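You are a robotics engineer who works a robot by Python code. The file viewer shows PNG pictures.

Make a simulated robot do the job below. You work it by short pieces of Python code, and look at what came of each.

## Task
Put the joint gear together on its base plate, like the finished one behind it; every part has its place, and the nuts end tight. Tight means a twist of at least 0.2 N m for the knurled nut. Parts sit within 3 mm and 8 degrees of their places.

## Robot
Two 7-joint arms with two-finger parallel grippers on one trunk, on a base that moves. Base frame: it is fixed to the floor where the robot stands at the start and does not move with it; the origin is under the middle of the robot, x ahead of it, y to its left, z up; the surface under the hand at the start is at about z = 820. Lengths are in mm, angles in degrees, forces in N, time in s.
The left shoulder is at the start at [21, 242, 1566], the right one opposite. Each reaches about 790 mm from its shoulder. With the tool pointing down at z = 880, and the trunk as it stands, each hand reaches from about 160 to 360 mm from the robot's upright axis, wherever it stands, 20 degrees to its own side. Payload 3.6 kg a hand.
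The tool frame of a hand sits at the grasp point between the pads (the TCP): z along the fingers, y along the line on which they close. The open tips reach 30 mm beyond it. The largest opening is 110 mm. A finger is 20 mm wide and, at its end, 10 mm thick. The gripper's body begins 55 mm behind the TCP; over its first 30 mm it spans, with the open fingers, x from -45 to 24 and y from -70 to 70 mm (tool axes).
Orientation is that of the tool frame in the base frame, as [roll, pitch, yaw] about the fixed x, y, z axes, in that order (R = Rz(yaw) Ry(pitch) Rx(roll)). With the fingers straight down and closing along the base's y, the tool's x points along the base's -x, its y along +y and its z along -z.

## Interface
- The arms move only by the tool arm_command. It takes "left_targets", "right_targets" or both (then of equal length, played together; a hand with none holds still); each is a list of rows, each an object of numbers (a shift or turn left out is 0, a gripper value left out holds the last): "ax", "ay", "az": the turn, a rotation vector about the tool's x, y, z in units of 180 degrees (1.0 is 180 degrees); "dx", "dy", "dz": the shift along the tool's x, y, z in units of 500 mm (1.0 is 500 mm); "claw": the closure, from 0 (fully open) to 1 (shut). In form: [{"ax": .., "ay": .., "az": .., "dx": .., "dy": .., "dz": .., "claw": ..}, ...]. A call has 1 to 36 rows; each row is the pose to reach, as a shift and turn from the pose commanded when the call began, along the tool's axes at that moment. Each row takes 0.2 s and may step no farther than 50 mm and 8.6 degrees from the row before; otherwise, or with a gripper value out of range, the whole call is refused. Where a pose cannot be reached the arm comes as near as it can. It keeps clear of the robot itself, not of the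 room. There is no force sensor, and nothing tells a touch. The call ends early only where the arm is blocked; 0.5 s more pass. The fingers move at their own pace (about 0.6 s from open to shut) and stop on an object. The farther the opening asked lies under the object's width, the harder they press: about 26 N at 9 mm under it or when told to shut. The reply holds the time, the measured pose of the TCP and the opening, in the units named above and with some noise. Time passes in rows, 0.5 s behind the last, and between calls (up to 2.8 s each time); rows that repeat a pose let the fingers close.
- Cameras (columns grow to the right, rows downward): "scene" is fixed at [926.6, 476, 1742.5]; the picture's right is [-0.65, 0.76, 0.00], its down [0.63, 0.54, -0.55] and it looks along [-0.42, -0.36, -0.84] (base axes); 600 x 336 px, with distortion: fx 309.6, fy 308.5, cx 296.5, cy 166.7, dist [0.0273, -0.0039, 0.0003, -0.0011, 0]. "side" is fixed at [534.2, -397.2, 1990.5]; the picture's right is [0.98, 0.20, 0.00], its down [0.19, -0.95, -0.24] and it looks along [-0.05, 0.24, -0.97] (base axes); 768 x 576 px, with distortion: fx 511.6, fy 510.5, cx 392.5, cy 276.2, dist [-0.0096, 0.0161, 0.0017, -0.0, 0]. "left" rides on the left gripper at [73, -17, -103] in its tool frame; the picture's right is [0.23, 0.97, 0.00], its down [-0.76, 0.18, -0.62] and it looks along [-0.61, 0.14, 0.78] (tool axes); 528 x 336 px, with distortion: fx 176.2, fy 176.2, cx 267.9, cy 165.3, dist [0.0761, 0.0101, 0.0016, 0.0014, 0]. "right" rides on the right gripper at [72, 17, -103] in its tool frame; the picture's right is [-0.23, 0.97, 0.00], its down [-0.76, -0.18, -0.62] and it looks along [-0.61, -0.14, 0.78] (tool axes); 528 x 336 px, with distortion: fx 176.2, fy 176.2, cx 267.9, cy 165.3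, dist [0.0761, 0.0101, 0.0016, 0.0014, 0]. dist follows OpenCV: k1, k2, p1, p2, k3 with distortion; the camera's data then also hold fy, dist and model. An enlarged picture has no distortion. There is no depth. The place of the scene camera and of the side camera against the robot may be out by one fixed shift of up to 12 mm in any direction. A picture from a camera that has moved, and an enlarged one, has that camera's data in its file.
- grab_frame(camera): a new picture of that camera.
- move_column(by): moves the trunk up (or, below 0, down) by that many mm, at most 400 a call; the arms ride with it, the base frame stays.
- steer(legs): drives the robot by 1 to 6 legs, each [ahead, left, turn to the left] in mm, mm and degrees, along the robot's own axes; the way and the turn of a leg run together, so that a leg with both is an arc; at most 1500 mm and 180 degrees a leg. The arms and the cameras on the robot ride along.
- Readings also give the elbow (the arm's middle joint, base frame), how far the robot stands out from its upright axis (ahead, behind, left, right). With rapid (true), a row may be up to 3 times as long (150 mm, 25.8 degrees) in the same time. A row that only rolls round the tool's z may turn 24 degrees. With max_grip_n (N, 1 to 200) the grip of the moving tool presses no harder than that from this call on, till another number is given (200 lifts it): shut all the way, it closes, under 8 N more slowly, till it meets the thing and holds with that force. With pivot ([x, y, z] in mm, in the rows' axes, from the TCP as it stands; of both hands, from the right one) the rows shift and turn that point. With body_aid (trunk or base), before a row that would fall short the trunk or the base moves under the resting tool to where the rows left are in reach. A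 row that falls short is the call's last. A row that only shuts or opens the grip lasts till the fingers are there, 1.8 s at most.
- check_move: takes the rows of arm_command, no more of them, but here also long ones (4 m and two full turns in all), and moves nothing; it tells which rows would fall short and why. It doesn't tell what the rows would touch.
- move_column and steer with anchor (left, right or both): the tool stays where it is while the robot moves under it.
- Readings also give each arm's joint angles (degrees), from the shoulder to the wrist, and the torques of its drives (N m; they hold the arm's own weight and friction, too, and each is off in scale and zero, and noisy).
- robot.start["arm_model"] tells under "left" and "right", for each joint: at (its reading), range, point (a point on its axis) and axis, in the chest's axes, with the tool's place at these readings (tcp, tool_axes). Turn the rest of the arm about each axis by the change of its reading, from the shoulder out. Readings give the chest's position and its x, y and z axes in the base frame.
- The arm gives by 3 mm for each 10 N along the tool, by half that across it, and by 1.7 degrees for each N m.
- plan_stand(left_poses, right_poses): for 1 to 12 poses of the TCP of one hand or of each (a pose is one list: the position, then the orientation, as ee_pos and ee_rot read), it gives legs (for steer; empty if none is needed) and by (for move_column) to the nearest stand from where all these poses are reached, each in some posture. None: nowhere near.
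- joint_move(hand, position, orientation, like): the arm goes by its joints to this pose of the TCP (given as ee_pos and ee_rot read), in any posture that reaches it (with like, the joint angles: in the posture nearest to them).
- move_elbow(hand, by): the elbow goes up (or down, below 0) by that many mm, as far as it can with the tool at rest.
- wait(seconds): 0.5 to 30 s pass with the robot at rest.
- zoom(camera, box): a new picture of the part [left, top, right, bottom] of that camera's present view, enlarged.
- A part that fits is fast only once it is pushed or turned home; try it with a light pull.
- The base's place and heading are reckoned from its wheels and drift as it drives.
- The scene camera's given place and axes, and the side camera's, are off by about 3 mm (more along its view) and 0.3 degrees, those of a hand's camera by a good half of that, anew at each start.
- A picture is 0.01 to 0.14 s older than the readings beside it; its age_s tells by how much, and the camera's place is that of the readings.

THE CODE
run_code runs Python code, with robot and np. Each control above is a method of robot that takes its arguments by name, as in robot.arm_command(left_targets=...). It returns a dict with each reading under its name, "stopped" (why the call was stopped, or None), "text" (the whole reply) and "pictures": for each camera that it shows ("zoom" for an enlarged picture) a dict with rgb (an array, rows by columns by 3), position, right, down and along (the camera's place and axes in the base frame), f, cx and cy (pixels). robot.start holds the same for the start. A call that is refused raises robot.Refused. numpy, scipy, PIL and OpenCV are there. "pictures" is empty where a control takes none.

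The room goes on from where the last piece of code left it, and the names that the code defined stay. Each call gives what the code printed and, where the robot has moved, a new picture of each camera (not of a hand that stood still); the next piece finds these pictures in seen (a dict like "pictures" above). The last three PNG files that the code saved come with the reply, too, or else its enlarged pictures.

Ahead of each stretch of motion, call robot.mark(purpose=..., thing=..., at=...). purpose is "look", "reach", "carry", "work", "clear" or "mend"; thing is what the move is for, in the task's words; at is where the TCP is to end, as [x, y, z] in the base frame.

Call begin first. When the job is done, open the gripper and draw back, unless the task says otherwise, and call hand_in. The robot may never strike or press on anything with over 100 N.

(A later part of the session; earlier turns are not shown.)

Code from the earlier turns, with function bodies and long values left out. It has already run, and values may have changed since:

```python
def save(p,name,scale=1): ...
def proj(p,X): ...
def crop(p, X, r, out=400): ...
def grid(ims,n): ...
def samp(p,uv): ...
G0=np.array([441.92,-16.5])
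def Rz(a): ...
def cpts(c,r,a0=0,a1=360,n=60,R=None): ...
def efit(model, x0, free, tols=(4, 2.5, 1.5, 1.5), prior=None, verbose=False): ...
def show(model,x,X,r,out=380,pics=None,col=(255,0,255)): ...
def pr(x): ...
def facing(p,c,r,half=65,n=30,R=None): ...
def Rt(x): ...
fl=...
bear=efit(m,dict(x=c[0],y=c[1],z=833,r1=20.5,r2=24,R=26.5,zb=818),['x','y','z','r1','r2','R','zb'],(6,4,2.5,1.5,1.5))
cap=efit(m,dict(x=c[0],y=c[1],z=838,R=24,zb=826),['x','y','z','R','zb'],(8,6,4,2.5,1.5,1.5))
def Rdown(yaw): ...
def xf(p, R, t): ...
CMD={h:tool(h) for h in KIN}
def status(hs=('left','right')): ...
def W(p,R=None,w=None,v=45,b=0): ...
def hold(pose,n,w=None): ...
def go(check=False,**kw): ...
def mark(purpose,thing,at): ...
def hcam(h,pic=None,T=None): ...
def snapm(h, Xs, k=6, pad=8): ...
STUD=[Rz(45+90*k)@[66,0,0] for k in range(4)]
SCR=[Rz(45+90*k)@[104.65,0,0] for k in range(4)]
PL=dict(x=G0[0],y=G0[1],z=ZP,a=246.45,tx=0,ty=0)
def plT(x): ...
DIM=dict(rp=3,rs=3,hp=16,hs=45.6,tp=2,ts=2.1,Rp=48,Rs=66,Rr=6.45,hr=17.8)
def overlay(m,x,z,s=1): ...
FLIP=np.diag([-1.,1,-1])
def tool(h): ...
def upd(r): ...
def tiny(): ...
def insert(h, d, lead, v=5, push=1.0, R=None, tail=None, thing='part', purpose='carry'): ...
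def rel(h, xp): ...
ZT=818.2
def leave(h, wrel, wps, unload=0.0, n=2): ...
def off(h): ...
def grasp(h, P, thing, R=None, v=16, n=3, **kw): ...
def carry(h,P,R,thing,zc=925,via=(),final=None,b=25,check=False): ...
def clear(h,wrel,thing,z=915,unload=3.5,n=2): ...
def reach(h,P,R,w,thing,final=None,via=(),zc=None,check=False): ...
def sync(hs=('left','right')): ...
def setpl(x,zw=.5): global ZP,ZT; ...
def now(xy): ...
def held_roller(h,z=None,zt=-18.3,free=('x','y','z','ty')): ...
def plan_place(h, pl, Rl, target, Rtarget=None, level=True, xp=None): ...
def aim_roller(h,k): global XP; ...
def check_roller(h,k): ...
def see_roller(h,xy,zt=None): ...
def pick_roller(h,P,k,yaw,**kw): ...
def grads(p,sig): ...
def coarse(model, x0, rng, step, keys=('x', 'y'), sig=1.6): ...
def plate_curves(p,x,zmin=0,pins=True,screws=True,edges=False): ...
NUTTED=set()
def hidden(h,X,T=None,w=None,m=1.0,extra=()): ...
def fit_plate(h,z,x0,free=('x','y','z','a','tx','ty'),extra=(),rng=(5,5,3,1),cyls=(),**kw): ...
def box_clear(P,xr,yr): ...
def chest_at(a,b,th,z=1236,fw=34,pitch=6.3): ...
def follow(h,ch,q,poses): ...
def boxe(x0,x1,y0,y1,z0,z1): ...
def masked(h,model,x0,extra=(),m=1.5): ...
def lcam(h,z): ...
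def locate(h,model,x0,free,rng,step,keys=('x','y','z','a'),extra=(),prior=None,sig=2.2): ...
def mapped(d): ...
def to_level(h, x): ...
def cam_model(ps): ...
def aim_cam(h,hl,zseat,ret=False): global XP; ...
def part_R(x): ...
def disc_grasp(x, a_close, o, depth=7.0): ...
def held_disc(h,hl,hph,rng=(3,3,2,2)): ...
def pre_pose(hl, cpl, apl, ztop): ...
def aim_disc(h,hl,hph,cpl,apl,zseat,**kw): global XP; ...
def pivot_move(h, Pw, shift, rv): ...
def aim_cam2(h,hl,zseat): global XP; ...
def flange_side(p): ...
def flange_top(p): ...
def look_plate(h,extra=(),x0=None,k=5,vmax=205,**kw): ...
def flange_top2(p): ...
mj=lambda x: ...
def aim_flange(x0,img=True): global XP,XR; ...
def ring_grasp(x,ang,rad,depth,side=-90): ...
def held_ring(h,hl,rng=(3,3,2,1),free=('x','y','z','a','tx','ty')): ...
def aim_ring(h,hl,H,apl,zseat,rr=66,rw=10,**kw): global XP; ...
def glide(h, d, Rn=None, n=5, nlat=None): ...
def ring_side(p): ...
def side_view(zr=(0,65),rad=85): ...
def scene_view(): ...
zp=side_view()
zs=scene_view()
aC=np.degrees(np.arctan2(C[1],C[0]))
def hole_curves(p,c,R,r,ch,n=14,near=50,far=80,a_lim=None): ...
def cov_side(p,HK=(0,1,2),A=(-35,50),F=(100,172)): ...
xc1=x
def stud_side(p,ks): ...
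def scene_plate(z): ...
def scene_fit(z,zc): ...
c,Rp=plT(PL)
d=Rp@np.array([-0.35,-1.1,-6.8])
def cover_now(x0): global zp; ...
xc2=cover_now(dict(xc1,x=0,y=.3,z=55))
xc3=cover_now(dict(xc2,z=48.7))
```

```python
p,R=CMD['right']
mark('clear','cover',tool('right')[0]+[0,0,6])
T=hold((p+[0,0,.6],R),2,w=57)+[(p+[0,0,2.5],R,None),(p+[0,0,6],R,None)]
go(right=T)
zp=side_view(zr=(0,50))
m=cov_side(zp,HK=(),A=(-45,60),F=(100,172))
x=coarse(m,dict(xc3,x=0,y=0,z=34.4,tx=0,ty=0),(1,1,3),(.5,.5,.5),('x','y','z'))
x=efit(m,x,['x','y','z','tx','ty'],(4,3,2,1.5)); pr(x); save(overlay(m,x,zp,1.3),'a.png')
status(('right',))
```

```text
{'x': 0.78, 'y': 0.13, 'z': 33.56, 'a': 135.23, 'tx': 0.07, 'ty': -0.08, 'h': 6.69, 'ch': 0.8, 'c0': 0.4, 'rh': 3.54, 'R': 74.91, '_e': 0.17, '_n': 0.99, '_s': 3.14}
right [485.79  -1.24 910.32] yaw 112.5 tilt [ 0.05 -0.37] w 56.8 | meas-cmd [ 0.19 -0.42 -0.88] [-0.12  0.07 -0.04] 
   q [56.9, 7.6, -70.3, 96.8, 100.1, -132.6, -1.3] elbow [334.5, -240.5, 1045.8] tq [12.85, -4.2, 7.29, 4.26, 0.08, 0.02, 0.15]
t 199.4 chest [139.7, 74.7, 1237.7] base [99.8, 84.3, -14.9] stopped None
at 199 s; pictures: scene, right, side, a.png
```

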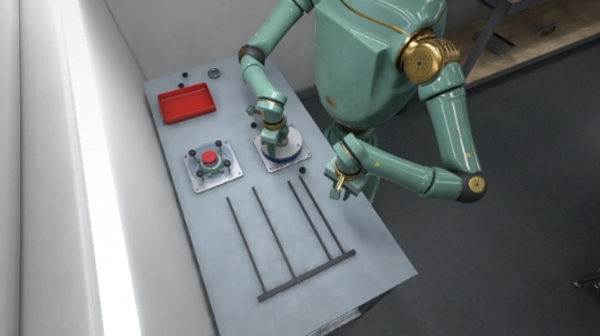

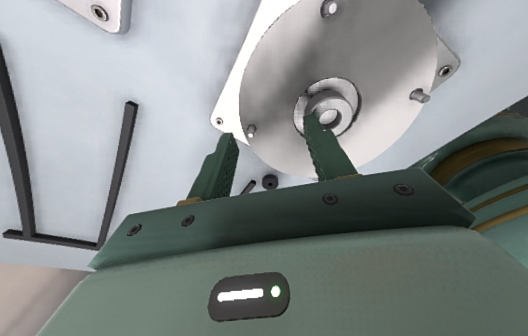

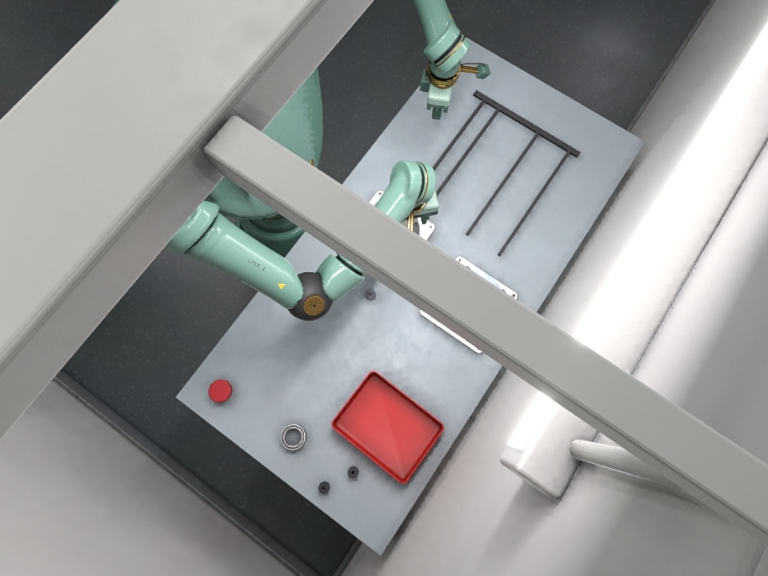

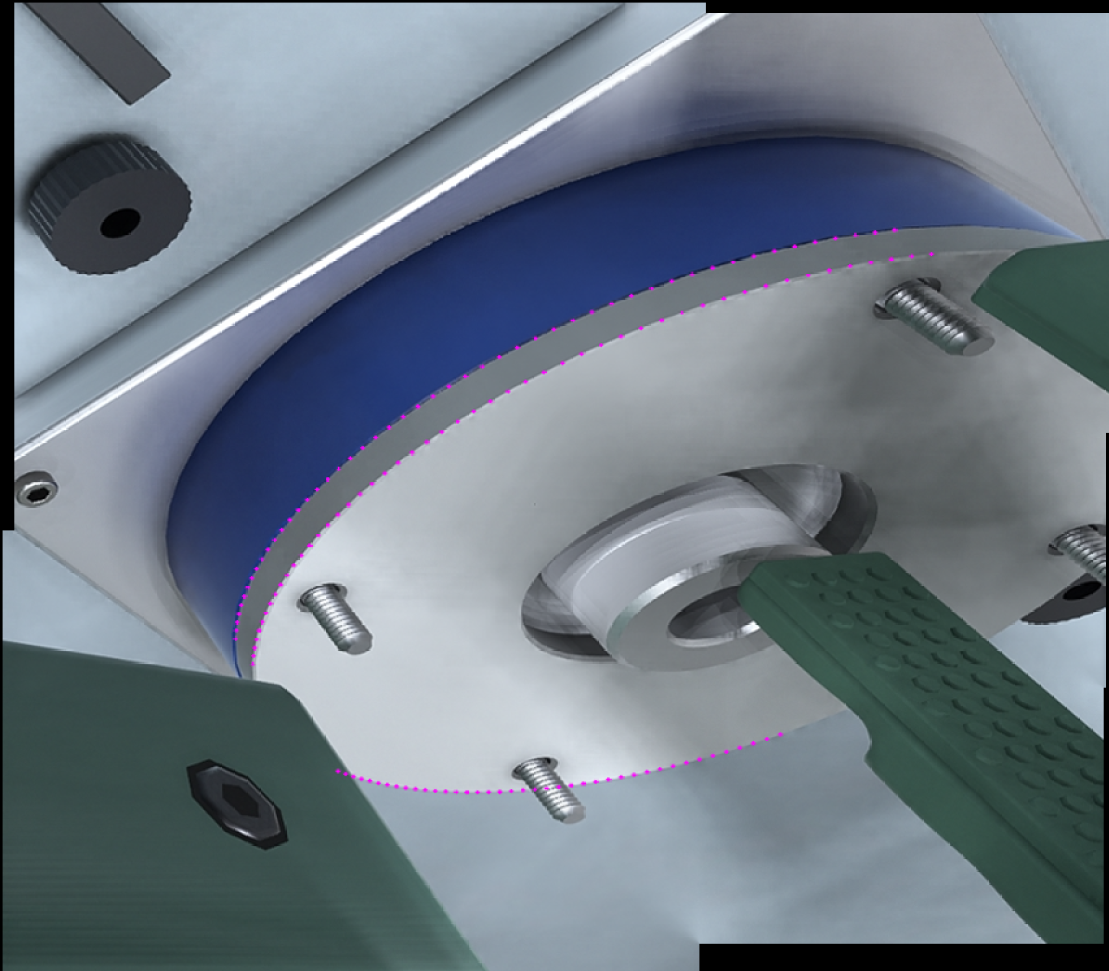

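```python
c,Rp=plT(PL)
zr=snapm('right',[c+Rp@q for q in np.r_[cpts([0,0,34],80,n=16),cpts([0,0,46],70,n=16),np.array(SCR)[[1,2,3]]*1.05]],k=6)
save(zr['rgb'],'a.png',1100/zr['rgb'].shape[1])
save(grid([crop(zr,c+[0,0,36],36,560),crop(zp,np.array([0,0,36.]),36,560)],2),'b.png')
print(bear,cap,fl)
```

```text
{'x': np.float64(334.7923109116007), 'y': np.float64(-510.2977857357597), 'z': np.float64(833.9208963233905), 'r1': np.float64(21.049035047289117), 'r2': np.float64(24.6223766150698), 'R': np.float64(27.012612688053455), 'zb': np.float64(818.368098084862), '_e': 0.18433409948968377, '_n': 0.9976190476190476} {'x': np.float64(152.43099166181892), 'y': np.float64(-447.76857263904907), 'z': np.float64(835.9138403882642), 'R': np.float64(24.887431144815572), 'zb': np.float64(826.0621988425463), '_e': 0.2052317659193919, '_n': 1.0} {'x': np.float64(435.8647482668408), 'y': np.float64(220.47708182801907), 'zh': np.float64(859.3133706751892), 'rh': np.float64(16.836079274153573), 'rs': np.float64(9.242917415191682), 'zf': np.float64(840.3407390366441), 'R': np.float64(35.34940329659067), 'zb': np.float64(833.558026082924), '_e': 0.24870346829069195, '_n': 0.9892857142857143}
at 199 s; pictures: a.png, b.png
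```

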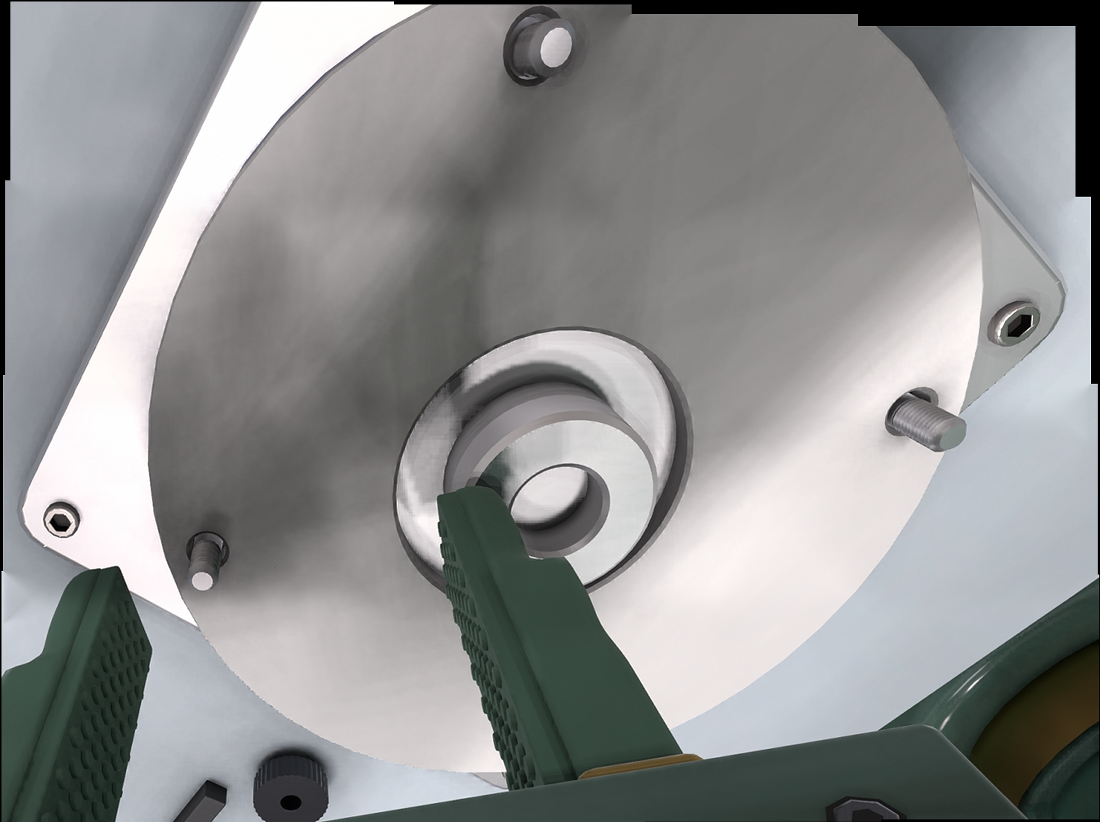

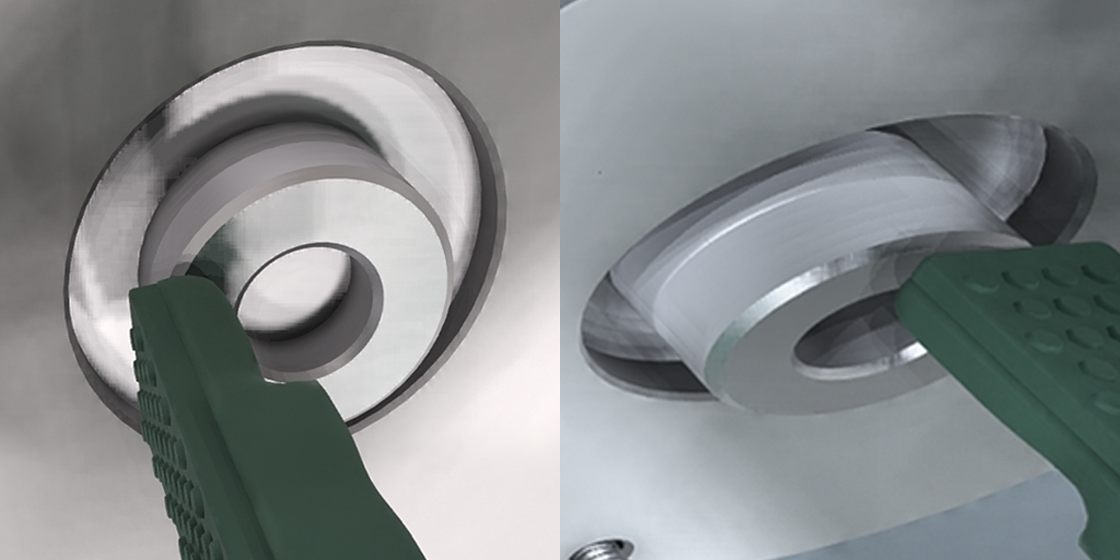

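```python
TOP=dict(cx=0.4,cy=0.1,zc=34.0,rb=27.3,cb=.8,hx=0.,hy=0.,zh=43.9,rh=16.7,ch=1.1,rs=9.2)
BEAR_ON=False
def top_curves(p,x,bore=True,hub=True,screws=True,rim=False):
    D=dict(DIM); D.update(TOP); D.update({k:x[k] for k in D if k in x}); c,R=plT(x); C=R.T@(p['position']-c); out=[]
    def add(P,w=1,own=None): out.append((P,w,own))
    for k in range(4):
        q=STUD[k]
        if k not in NUTTED: add(cpts(q+[0,0,D['hs']],D['ts'],n=24),1)
        if screws:
            q=SCR[k]*D['Rb']/104.65; d=C-q; a=np.degrees(np.arctan2(d[1],d[0]))
            add(cpts(q+[0,0,.2],D['rb0'] if 'rb0' in D else DIM['rb'],a-70,a+70,20)); add(cpts(q+[0,0,D['hb']],DIM['rb']-.2,a+110,a+250,20))
    a=np.degrees(np.arctan2(C[1],C[0]))
    if bore: add(cpts([D['cx'],D['cy'],D['zc']],D['rb']+D['cb'],n=90),.7)
    if rim: add(cpts([D['cx'],D['cy'],D['zc']-.4],74.9,a+100,a+260,60),.5)
    if hub:
        add(cpts([D['hx'],D['hy'],D['zh']],D['rh'],n=70),.7); add(cpts([D['hx'],D['hy'],D['zh']],D['rs'],n=40),.7)
    return [(c+P@R.T,w) for P,w,_ in out]
def top_occ():
    o=[(np.zeros(3),74.2,0,33),(np.zeros(3),27 if BEAR_ON else 17,34,43)]+[(s,3,34,45) for s in STUD]+[(STUD[k],12,34,48) for k in NUTTED]
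    return o
def occ_hidden(p,x,X,cyls):
    c,R=plT(x); C=R.T@(p['position']-c); Q=(X-c)@R; hid=np.zeros(len(X),bool)
    for (q,r,z0,z1) in cyls:
        for z in np.linspace(z0,z1,12):
            t=(z-C[2])/(Q[:,2]-C[2]); U=C+(Q-C)*t[:,None]
            hid|=(z>Q[:,2]+.6)&(t>0)&(np.hypot(U[:,0]-q[0],U[:,1]-q[1])<r+.9)
    return hid
def fit_top(h,z,x0,free=('x','y','z','a','tx','ty'),extra=(),rng=(5,5,3,1),prior=None,**kw):
    def build(xx):
        cw=top_curves(z,xx,**kw); cv=[c[0] for c in cw]; wt=[c[1] for c in cw]; allp=np.concatenate(cv); n=np.cumsum([len(c) for c in cv])[:-1]; uv=proj(z,allp); H_,W_=z['rgb'].shape[:2]
        hid=hidden(h,allp,extra=extra,m=1.5)|occ_hidden(z,xx,allp,top_occ())|(samp(z,uv).sum(-1)<2)|(uv[:,0]<4)|(uv[:,1]<4)|(uv[:,0]>W_-5)|(uv[:,1]>H_-5)|((allp-z['position'])@z['along']<20)
        mk=np.split((~hid).astype(float),n); keep=[i for i,k in enumerate(mk) if k.sum()>2]
        def m(x):
            cw=top_curves(z,x,**kw); return [(z,cw[i][0],0,mk[i]*wt[i]) for i in keep]
        return m
    x=dict(x0)
    if rng:
        x.update(tx=0,ty=0); x=coarse(build(x),x,rng,(.5,.5,1,.5),('x','y','z','a'),sig=2.2); x=coarse(build(x),x,(.8,.8,1,.4),(.2,.2,.33,.2),('x','y','z','a'),sig=1.3)
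    m=build(x); x=efit(m,x,list(free),(3,2,1.5,1.5),prior=dict(dict(tx=.05,ty=.05),**(prior or {})))
    return x,m
x,m=fit_top('right',zr,PL,bore=False,hub=False); pr(x)
XP=x
x2,m2=fit_top('right',zr,dict(x,**TOP),free=('cx','cy','zc','cb','hx','hy','zh','rh','rs'),rng=None,prior=None,rim=True) if False else (None,None)
mm=fit_top('right',zr,dict(x,**TOP),free=('cx','cy','cb','hx','hy','rh','rs','tx','ty'),rng=None,rim=False)
pr(mm[0])
save(overlay(mm[1],mm[0],zr,1100/zr['rgb'].shape[1]),'a.png'); save(show(mm[1],mm[0],plT(x)[0]+[0,0,38],34,out=800)[0],'b.png')
```

```text
{'x': 439.3, 'y': -19.74, 'z': 830.29, 'a': 246.26, 'tx': -0.07, 'ty': 0.04, '_s': 3.58, '_e': 0.16, '_n': 0.99}
{'x': 439.3, 'y': -19.74, 'z': 830.29, 'a': 246.26, 'tx': -0.08, 'ty': 0.04, '_s': 3.58, '_e': 0.16, '_n': 0.7, 'cx': 0.4, 'cy': 0.11, 'zc': 34.0, 'rb': 27.3, 'cb': 0.8, 'hx': -0.42, 'hy': 0.11, 'zh': 43.9, 'rh': 17.11, 'ch': 1.1, 'rs': 9.26}
at 199 s; pictures: a.png, b.png
```

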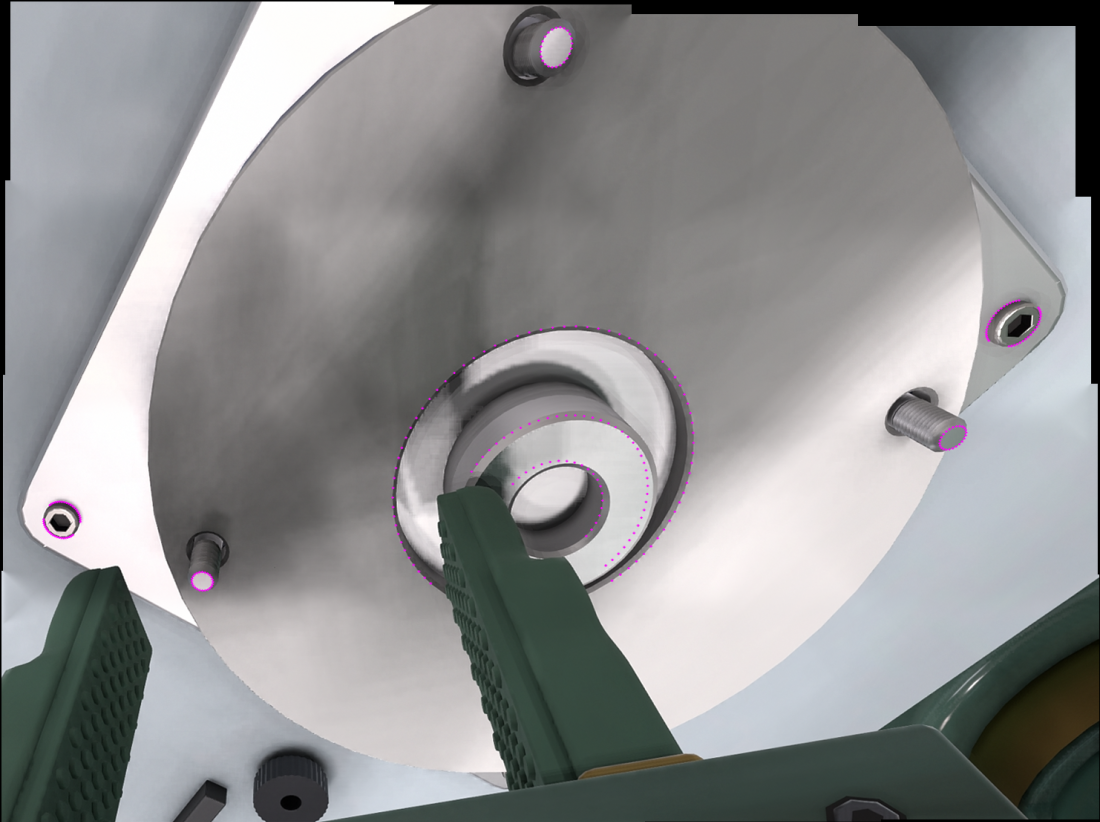

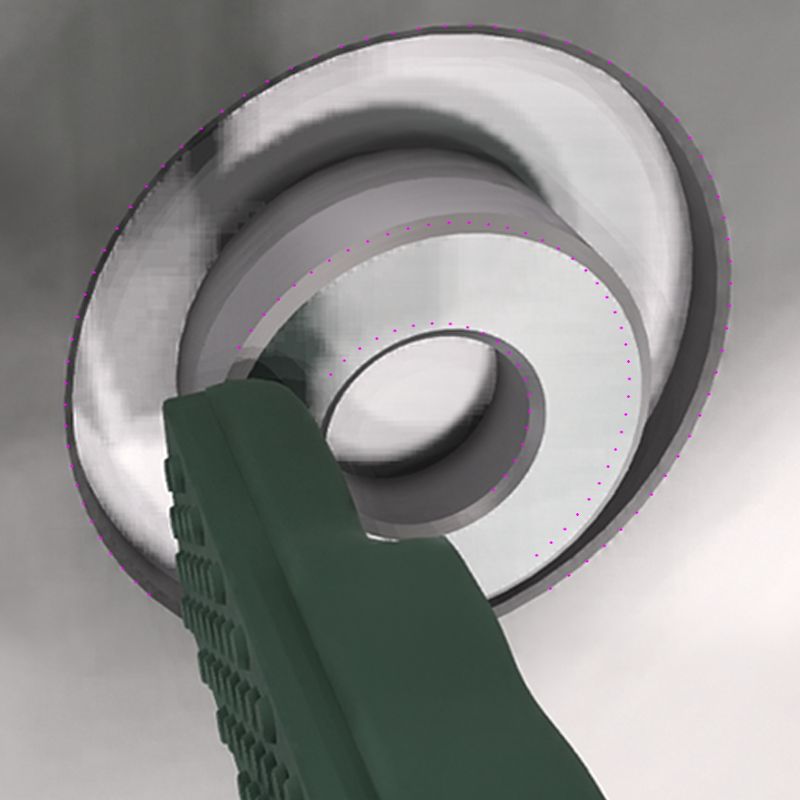

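```python
c,Rp=plT(XP); zq=xf(zr,Rp.T,-Rp.T@c)
aR=np.degrees(np.arctan2(zq['position'][1],zq['position'][0])); print(zq['position'],aR)
def hub_m(x):
    h_=np.array([x['hx'],x['hy'],x['zh']]); cc=np.array([x['cx'],x['cy'],x['zc']])
    return [(zq,cpts(h_,x['rh'],aR+HA[0],aR+HA[1],60)),(zq,cpts(h_,x['rs'],aR+HA[0],aR+HA[1]+20,40)),(zq,cpts(cc,x['rb'],aR-70,aR+140,70)),
            (zp,cpts(h_,x['rh'],aC-5,aC+175,50)),(zp,cpts(h_,x['rs'],aC+10,aC+200,30)),(zp,cpts(cc,x['rb'],aC-70,aC+120,60))]
HA=(-40,140)
x0=dict(hx=0,hy=0,zh=45.5,rh=16.8,rs=9.2,cx=.4,cy=.1,zc=33.9,rb=28.1)
x=coarse(hub_m,x0,(1.5,1.5,1.5),(.25,.25,.25),('hx','hy','zh'),sig=1.2); pr(x)
x=efit(hub_m,x,list(x0),(2.5,2,1.5)); pr(x); HUB=x
save(grid(show(hub_m,x,np.array([0,0,40.]),32,out=620),2),'a.png')
```

```text
[ 24.2   74.92 181.68] 72.09875700112117
{'hx': -0.25, 'hy': -1.25, 'zh': 44.0, 'rh': 16.8, 'rs': 9.2, 'cx': 0.4, 'cy': 0.1, 'zc': 33.9, 'rb': 28.1, '_s': 2.55}
{'hx': -0.05, 'hy': -1.39, 'zh': 43.76, 'rh': 16.75, 'rs': 9.23, 'cx': 0.32, 'cy': 0.09, 'zc': 33.72, 'rb': 28.06, '_s': 2.55, '_e': 0.15, '_n': 0.82}
at 199 s; pictures: a.png
```

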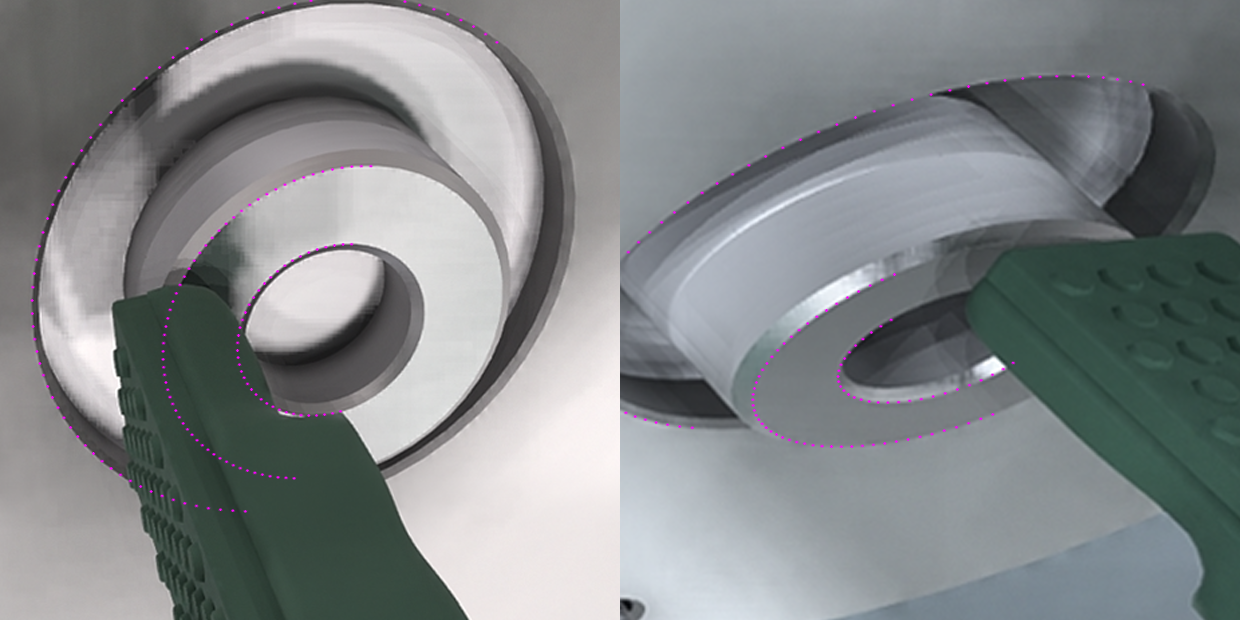

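```python
setpl(XP)
B=mapped(bear); print(B)
p,R=CMD['right']
Pb=np.array([B['x'],B['y'],B['z']+30-6.5])
Rb=Rdown(45)
via=[W(p+[0,0,35],R,b=25)]
r=reach('right',Pb+[0,0,26],Rb,80,'bearing',final=Pb,via=via,zc=935,check=True)
```

```text
{'x': np.float64(330.50972854701394), 'y': np.float64(-513.1720013779354), 'z': np.float64(834.8763301702886), 'r1': np.float64(21.049035047289117), 'r2': np.float64(24.6223766150698), 'R': np.float64(27.012612688053455), 'zb': np.float64(818.368098084862)}
17 rows: every row is in reach
at 199 s; pictures: scene, side
```

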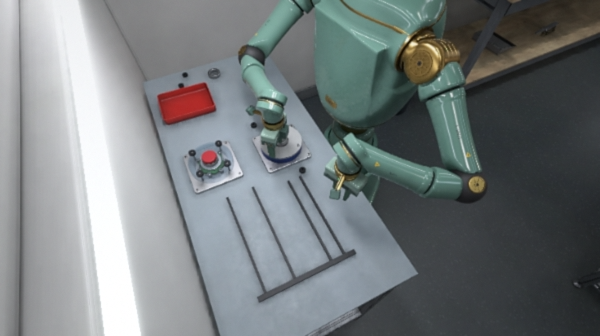

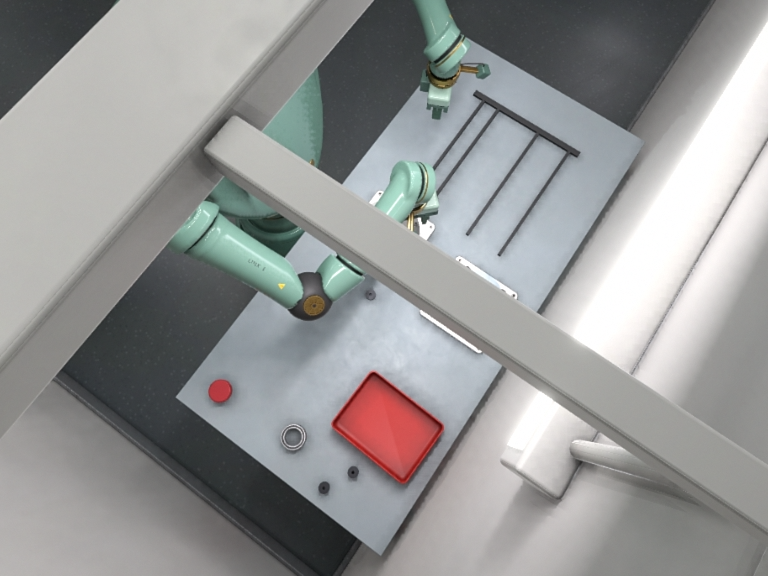

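```python
via=[W(p+[0,0,25],R,b=20)]
r=reach('right',Pb+[0,0,26],Rb,76,'bearing',final=Pb,via=via,zc=935)
status(('right',))
zb=snapm('right',np.r_[cpts([B['x'],B['y'],B['z']],33,n=12),cpts([B['x'],B['y'],B['z']-16],33,n=12)],k=6)
save(zb['rgb'],'a.png',900/zb['rgb'].shape[1])
```

```text
right [ 329.75 -515.08  885.94] yaw 44.9 tilt [-0.08  0.05] w 76.0 | meas-cmd [-0.76 -1.91  1.57] [ 0.05  0.08 -0.05] 
   q [29.2, 81.1, -44.6, 94.6, 103.2, -82.8, -24.3] elbow [65.2, -467.5, 1181.2] tq [7.5, 9.85, 8.36, 1.67, 0.12, -0.07, 0.2]
t 203.4 chest [139.6, 74.4, 1237.6] base [99.8, 84.3, -14.9] stopped None
at 203 s; pictures: scene, right, side, a.png
```

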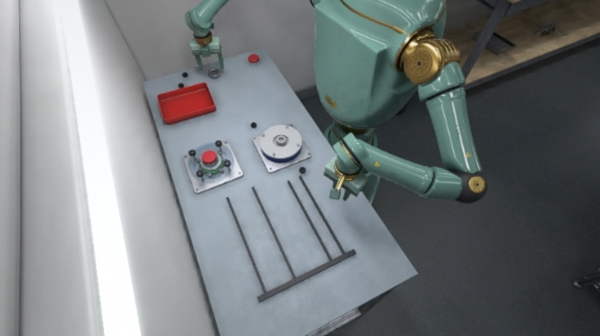

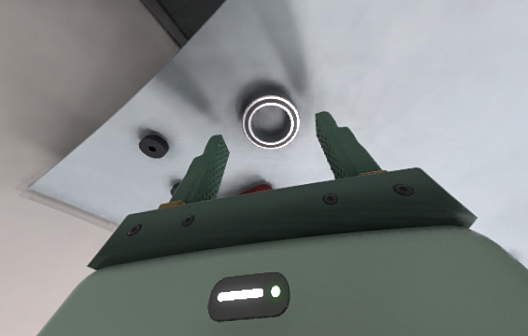

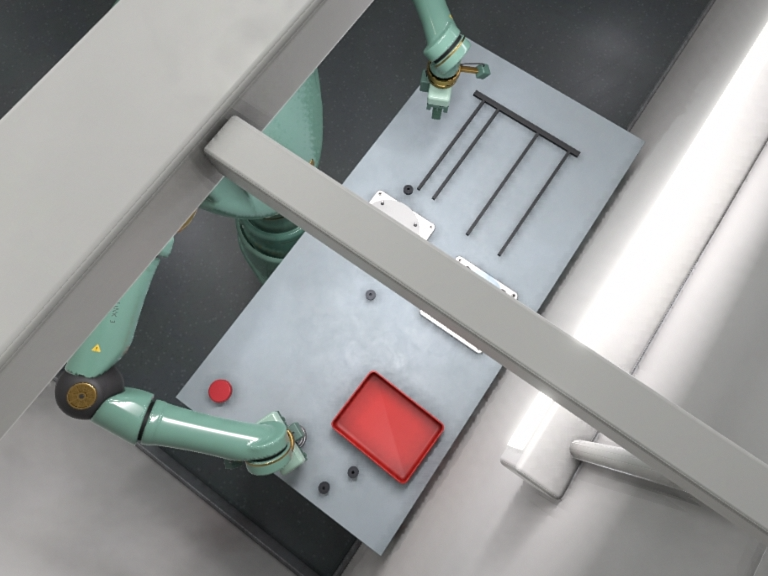

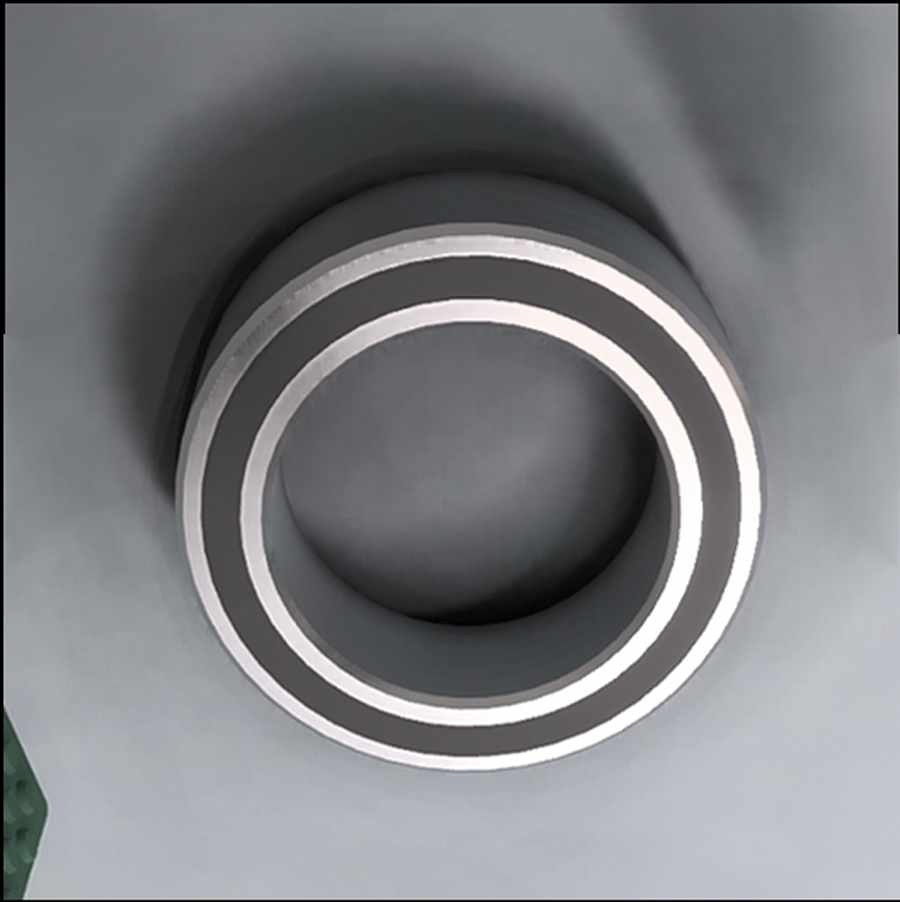

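```python
def bear_model(p,foot=True):
    def m(x):
        c=np.array([x['x'],x['y'],x['z']]); R=Rt(x)
        out=[(p,cpts(c,x[k],n=80,R=R)) for k in('r0','r1','r2','r3')]
        out.append((p,facing(p,c-R[:,2]*x['c'],x['R'],50,R=R)))
        if foot: out.append((p,facing(p,c-R[:,2]*x['h'],x['R'],45,R=R)))
        return out
    return m
x0=dict(x=B['x'],y=B['y'],z=B['z'],r0=19.1,r1=21.05,r2=24.6,r3=26.2,R=27,c=.8,h=15.2,tx=0,ty=0)
x,m=locate('right',bear_model(zb),x0,('x','y','z'),(6,6,3),(.5,.5,1),keys=('x','y','z')); pr(x)
x=efit(m,x,['x','y','z','r0','r1','r2','r3','c','h'],(2,1.5,1.5)); pr(x); XB=x
save(overlay(m,x,zb,900/zb['rgb'].shape[1]),'a.png'); print(ZT)
```

```text
{'x': 330.47, 'y': -512.19, 'z': 834.82, 'r0': 19.1, 'r1': 21.05, 'r2': 24.6, 'r3': 26.2, 'R': 27.0, 'c': 0.8, 'h': 15.2, 'tx': 0.0, 'ty': 0.0, '_s': 3.53, '_e': 0.15, '_n': 1.0}
{'x': 330.46, 'y': -512.19, 'z': 834.83, 'r0': 19.12, 'r1': 21.02, 'r2': 24.59, 'r3': 26.22, 'R': 27.0, 'c': 0.84, 'h': 15.01, 'tx': 0.0, 'ty': 0.0, '_s': 3.53, '_e': 0.12, '_n': 1.0}
818.4554338468981
at 203 s; pictures: a.png
```

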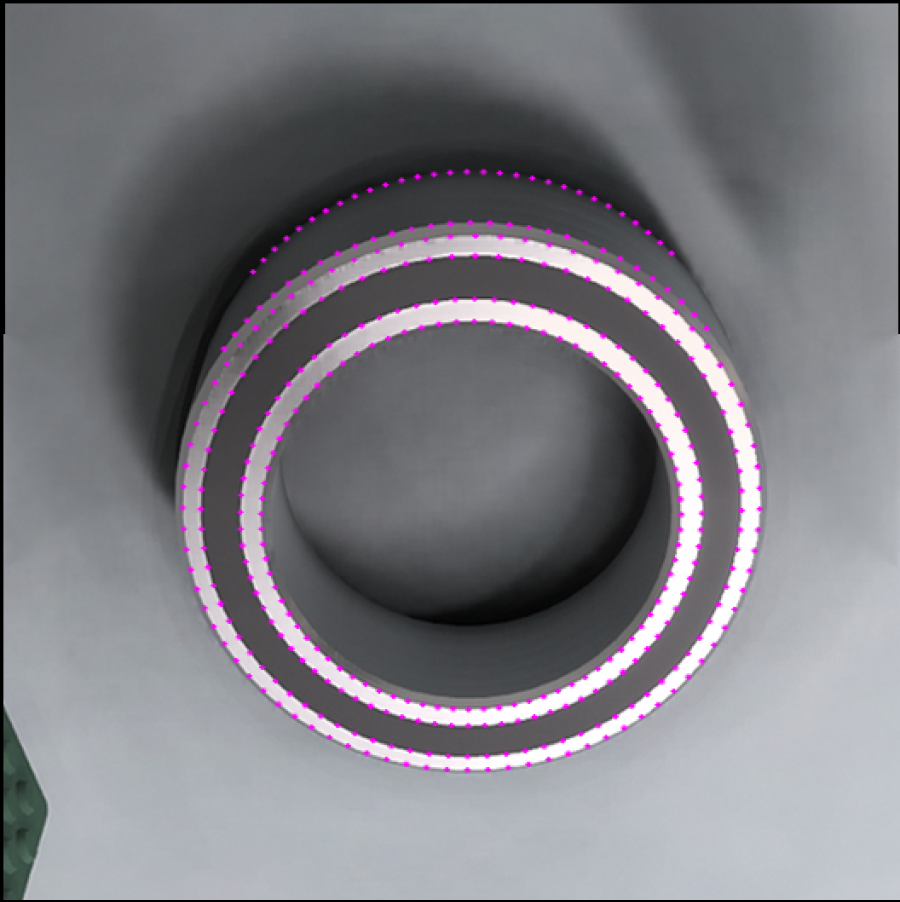

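```python
grasp('right',[XB['x'],XB['y']-.3,XB['z']+30-6.7],'bearing',max_grip_n=200)
def held_bear(h='right',x0=None):
    p,R=tool(h); x0=x0 or dict(XB,x=0,y=0,z=-23.3,tx=0,ty=0)
    c=p+R@FLIP@[x0['x'],x0['y'],x0['z']]
    z=lcam(h,snapm(h,np.r_[cpts(c,31,n=12),cpts(c-[0,0,16],31,n=12)],k=6))
    x,m=locate(h,bear_model(z),x0,('x','y','z','tx','ty'),(3,2,3),(.5,.5,.5),keys=('x','y','z')); pr(x); return x,m,z
hb,m,z=held_bear(); save(overlay(m,hb,z,800/z['rgb'].shape[1]),'a.png'); status(('right',))
```

```text
grip 52.8 at [ 330.58 -512.71  856.72]
{'x': -0.27, 'y': -0.17, 'z': -22.56, 'r0': 19.12, 'r1': 21.02, 'r2': 24.59, 'r3': 26.22, 'R': 27.0, 'c': 0.84, 'h': 15.01, 'tx': -0.26, 'ty': -0.03, '_s': 3.33, '_e': 0.14, '_n': 0.96}
right [ 330.58 -512.71  856.72] yaw 45.1 tilt [-0.3   0.07] w 52.8 | meas-cmd [-0.65 -2.12  0.16] [0.07 0.3  0.07] 
   q [27.9, 77.9, -45.5, 92.0, 99.9, -80.3, -25.4] elbow [73.1, -465.4, 1165.2] tq [8.22, 9.15, 8.57, 1.32, 0.25, -0.14, 0.13]
t 205.9 chest [139.7, 74.3, 1237.6] base [99.8, 84.3, -14.9] stopped None
at 206 s; pictures: scene, right, side, a.png
```

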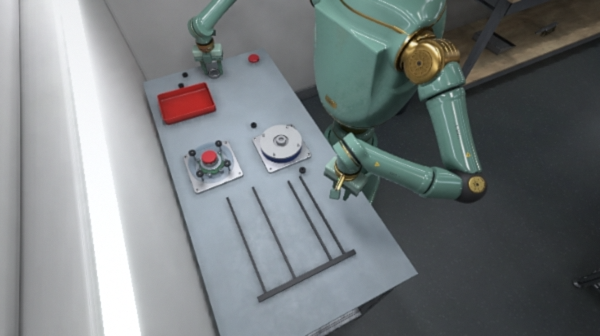

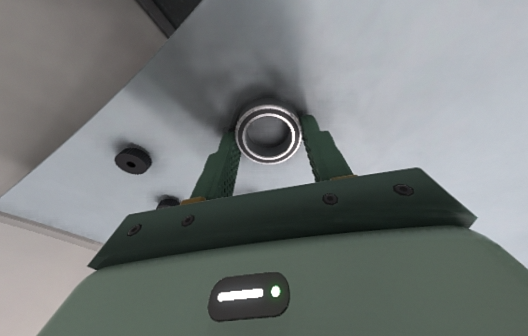

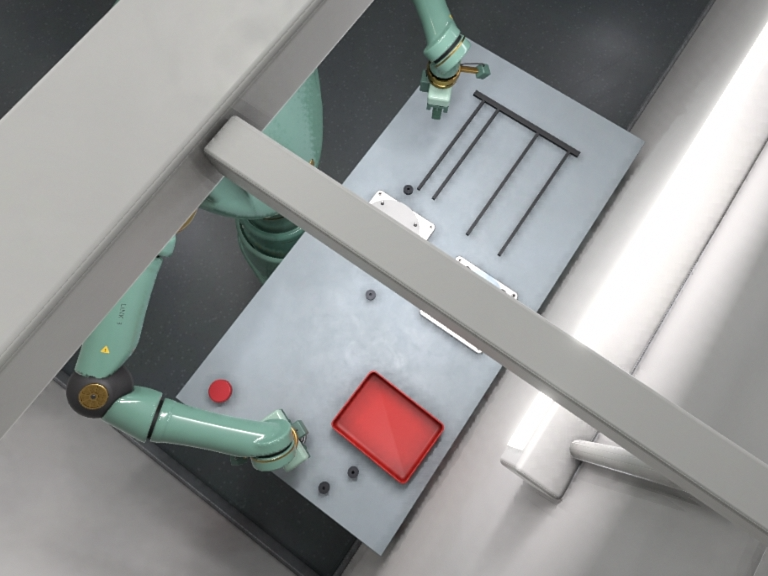

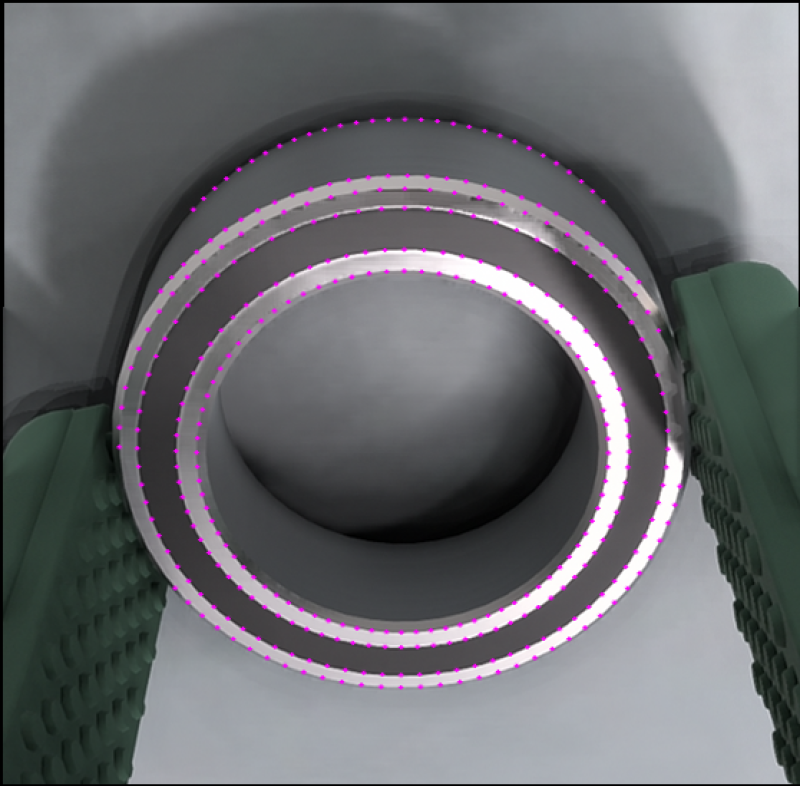

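```python
c,Rp=plT(PL)
Rn=Rdown(105)
tgt=c+Rp@[HUB['hx'],HUB['hy'],43.8+7+16]-Rn@FLIP@[hb['x'],hb['y'],hb['z']]
print(tgt)
carry('right',tgt,Rn,'bearing',zc=935,final=tgt-[0,0,25])
def look_top(h,extra=(),x0=None,k=6,vmax=205,**kw):
    c,Rp=plT(x0 or PL)
    Xs=np.array([c+Rp@(s+[0,0,hh]) for s in STUD for hh in(34,46)]+[c+Rp@s for s in SCR]+[c+Rp@q for q in cpts([0,0,34],30,n=8)])
    hc=hcam(h); uv=proj(hc,Xs); ok=(uv[:,0]>-10)&(uv[:,0]<538)&(uv[:,1]>-20)&(uv[:,1]<vmax)&((Xs-hc['position'])@hc['along']>30)
    z=snapm(h,Xs[ok],k=k,pad=12)
    x,m=fit_top(h,z,dict(x0 or PL),extra=extra,**kw); return x,m,z
TOP.update(cx=.32,cy=.09,zc=33.75,hx=-.05,hy=-1.39,zh=43.8,rh=16.75,rs=9.23,cb=.78)
def ring_occ(hl,H,rr,rw,n=28): return [(-(hl['x']+rr*np.cos(t)),hl['y']+rr*np.sin(t),-hl['z'],-hl['z']+H,rw) for t in np.linspace(0,2*np.pi,n,endpoint=False)]
hb,mh,zh=held_bear(x0=hb)
XP,m,z=look_top('right',extra=ring_occ(hb,16,22.7,4.5)); pr(XP)
def in_plate(h,hl,xp,H=0):
    p,R=tool(h); c,Rp=plT(xp); Rl=Rt(hl); Rw=Rp.T@R@FLIP@Rl
    top=Rp.T@(p+R@FLIP@[hl['x'],hl['y'],hl['z']]-c); return top-H*Rw[:,2],np.degrees(Rw[:2,2])
print('bottom, lean',in_plate('right',hb,XP,16))
save(overlay(m,XP,z,1100/z['rgb'].shape[1]),'a.png'); status(('right',))
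```

```text
[437.82 -18.92 919.81]
{'x': -0.21, 'y': -0.17, 'z': -22.57, 'r0': 19.12, 'r1': 21.02, 'r2': 24.59, 'r3': 26.22, 'R': 27.0, 'c': 0.84, 'h': 15.01, 'tx': -0.22, 'ty': -0.04, '_s': 3.19, '_e': 0.14, '_n': 0.96}
{'x': 440.5, 'y': -18.79, 'z': 831.91, 'a': 246.2, 'tx': 0.09, 'ty': -0.05, '_s': 3.59, '_e': 0.23, '_n': 0.76}
bottom, lean (array([-1.89, -1.91, 52.65]), array([ 0.23, -0.03]))
right [439.22 -16.36 923.14] yaw 104.9 tilt [-0.04  0.18] w 52.8 | meas-cmd [1.4  2.56 3.33] [ 0.18  0.04 -0.07] 
   q [57.6, 14.3, -73.7, 110.4, 106.0, -134.7, 16.2] elbow [323.2, -276.0, 1048.3] tq [12.81, -3.85, 7.3, 4.54, 0.25, -0.09, 0.21]
t 209.7 chest [139.2, 74.1, 1236.0] base [99.8, 84.2, -14.9] stopped None
at 210 s; pictures: scene, right, side, a.png
```

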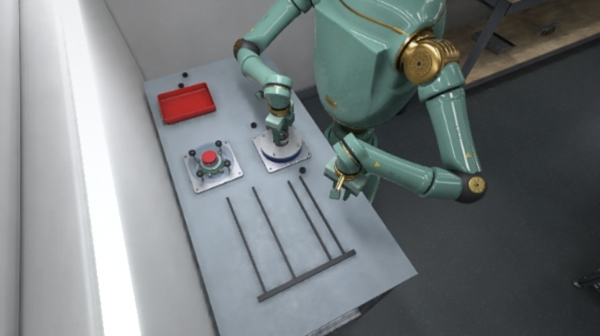

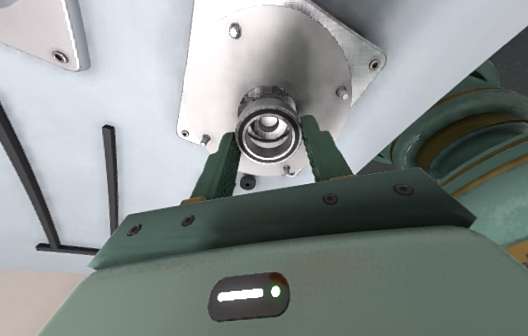

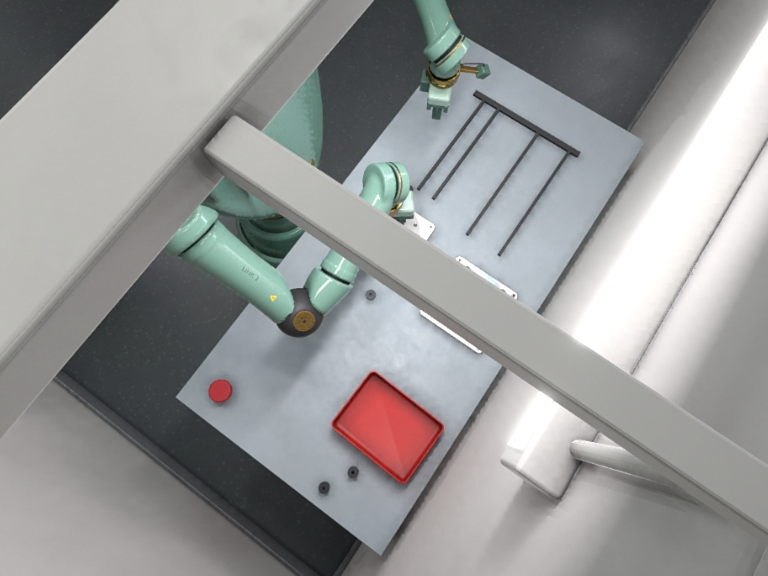

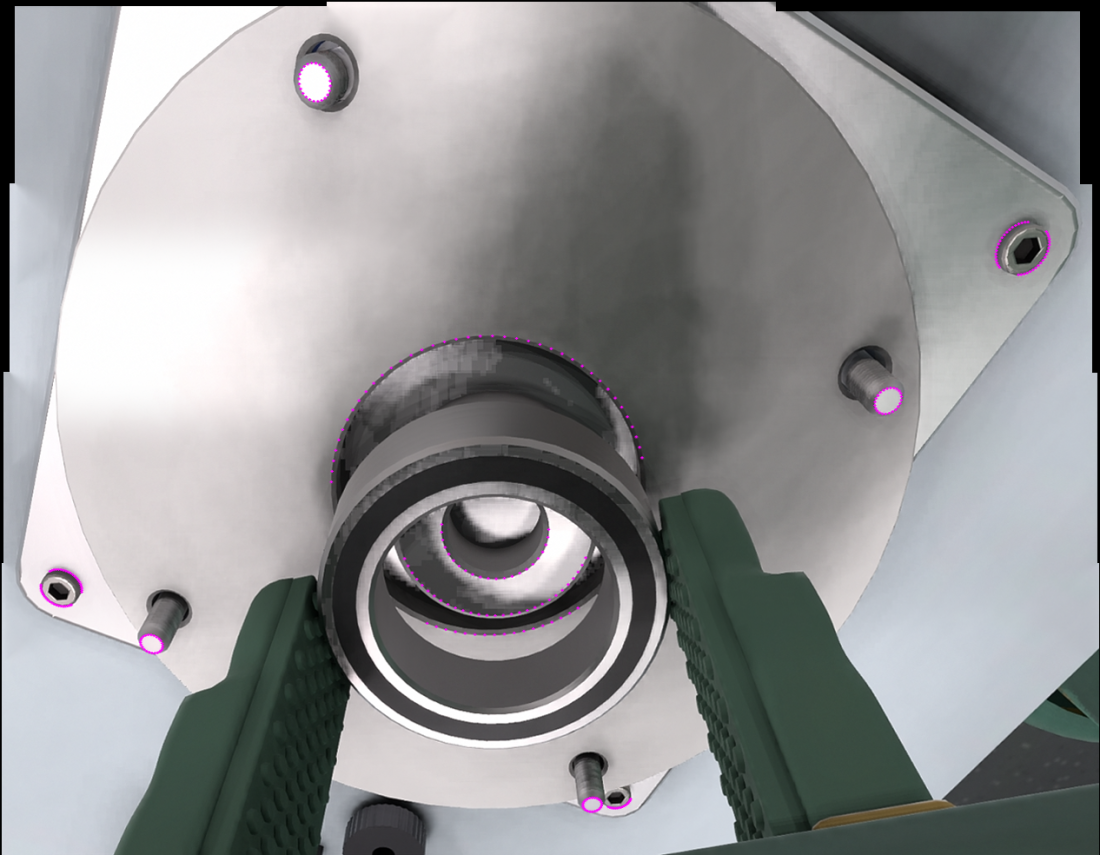

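```python
c,Rp=plT(XP)
mark('carry','bearing',tool('right')[0]+Rp@[2.2,2.0,-26.7])
go(right=glide('right',Rp@np.array([1.25,.45,-7.0]),n=4,nlat=3))
def bear_now(save_=True):
    global hb,XP
    hb,mh,zh=held_bear(x0=hb)
    XP,m,z=look_top('right',extra=ring_occ(hb,16,22.7,4.5),hub=False,bore=False); pr(XP)
    b,l=in_plate('right',hb,XP,16); print('bottom',b,'lean',l)
    save(overlay(m,XP,z,1000/z['rgb'].shape[1]),'a.png'); status(('right',)); return b
b=bear_now()
```

```text
{'x': -0.21, 'y': -0.17, 'z': -22.6, 'r0': 19.12, 'r1': 21.02, 'r2': 24.59, 'r3': 26.22, 'R': 27.0, 'c': 0.84, 'h': 15.01, 'tx': -0.24, 'ty': -0.12, '_s': 3.19, '_e': 0.14, '_n': 0.95}
{'x': 439.88, 'y': -20.3, 'z': 831.06, 'a': 246.22, 'tx': 0.06, 'ty': -0.03, '_s': 3.62, '_e': 0.16, '_n': 0.97}
bottom [ 0.17 -1.01 45.55] lean [0.22 0.01]
right [438.64 -20.03 915.21] yaw 104.9 tilt [-0.08  0.08] w 52.8 | meas-cmd [0.91 0.2  2.4 ] [ 0.08  0.08 -0.07] 
   q [56.4, 14.6, -73.5, 110.0, 104.3, -134.2, 14.8] elbow [319.1, -275.5, 1040.0] tq [11.93, -3.57, 7.53, 4.7, 0.16, -0.06, 0.12]
t 210.8 chest [139.3, 74.2, 1236.0] base [99.8, 84.3, -14.9] stopped None
at 211 s; pictures: scene, right, side, a.png
```

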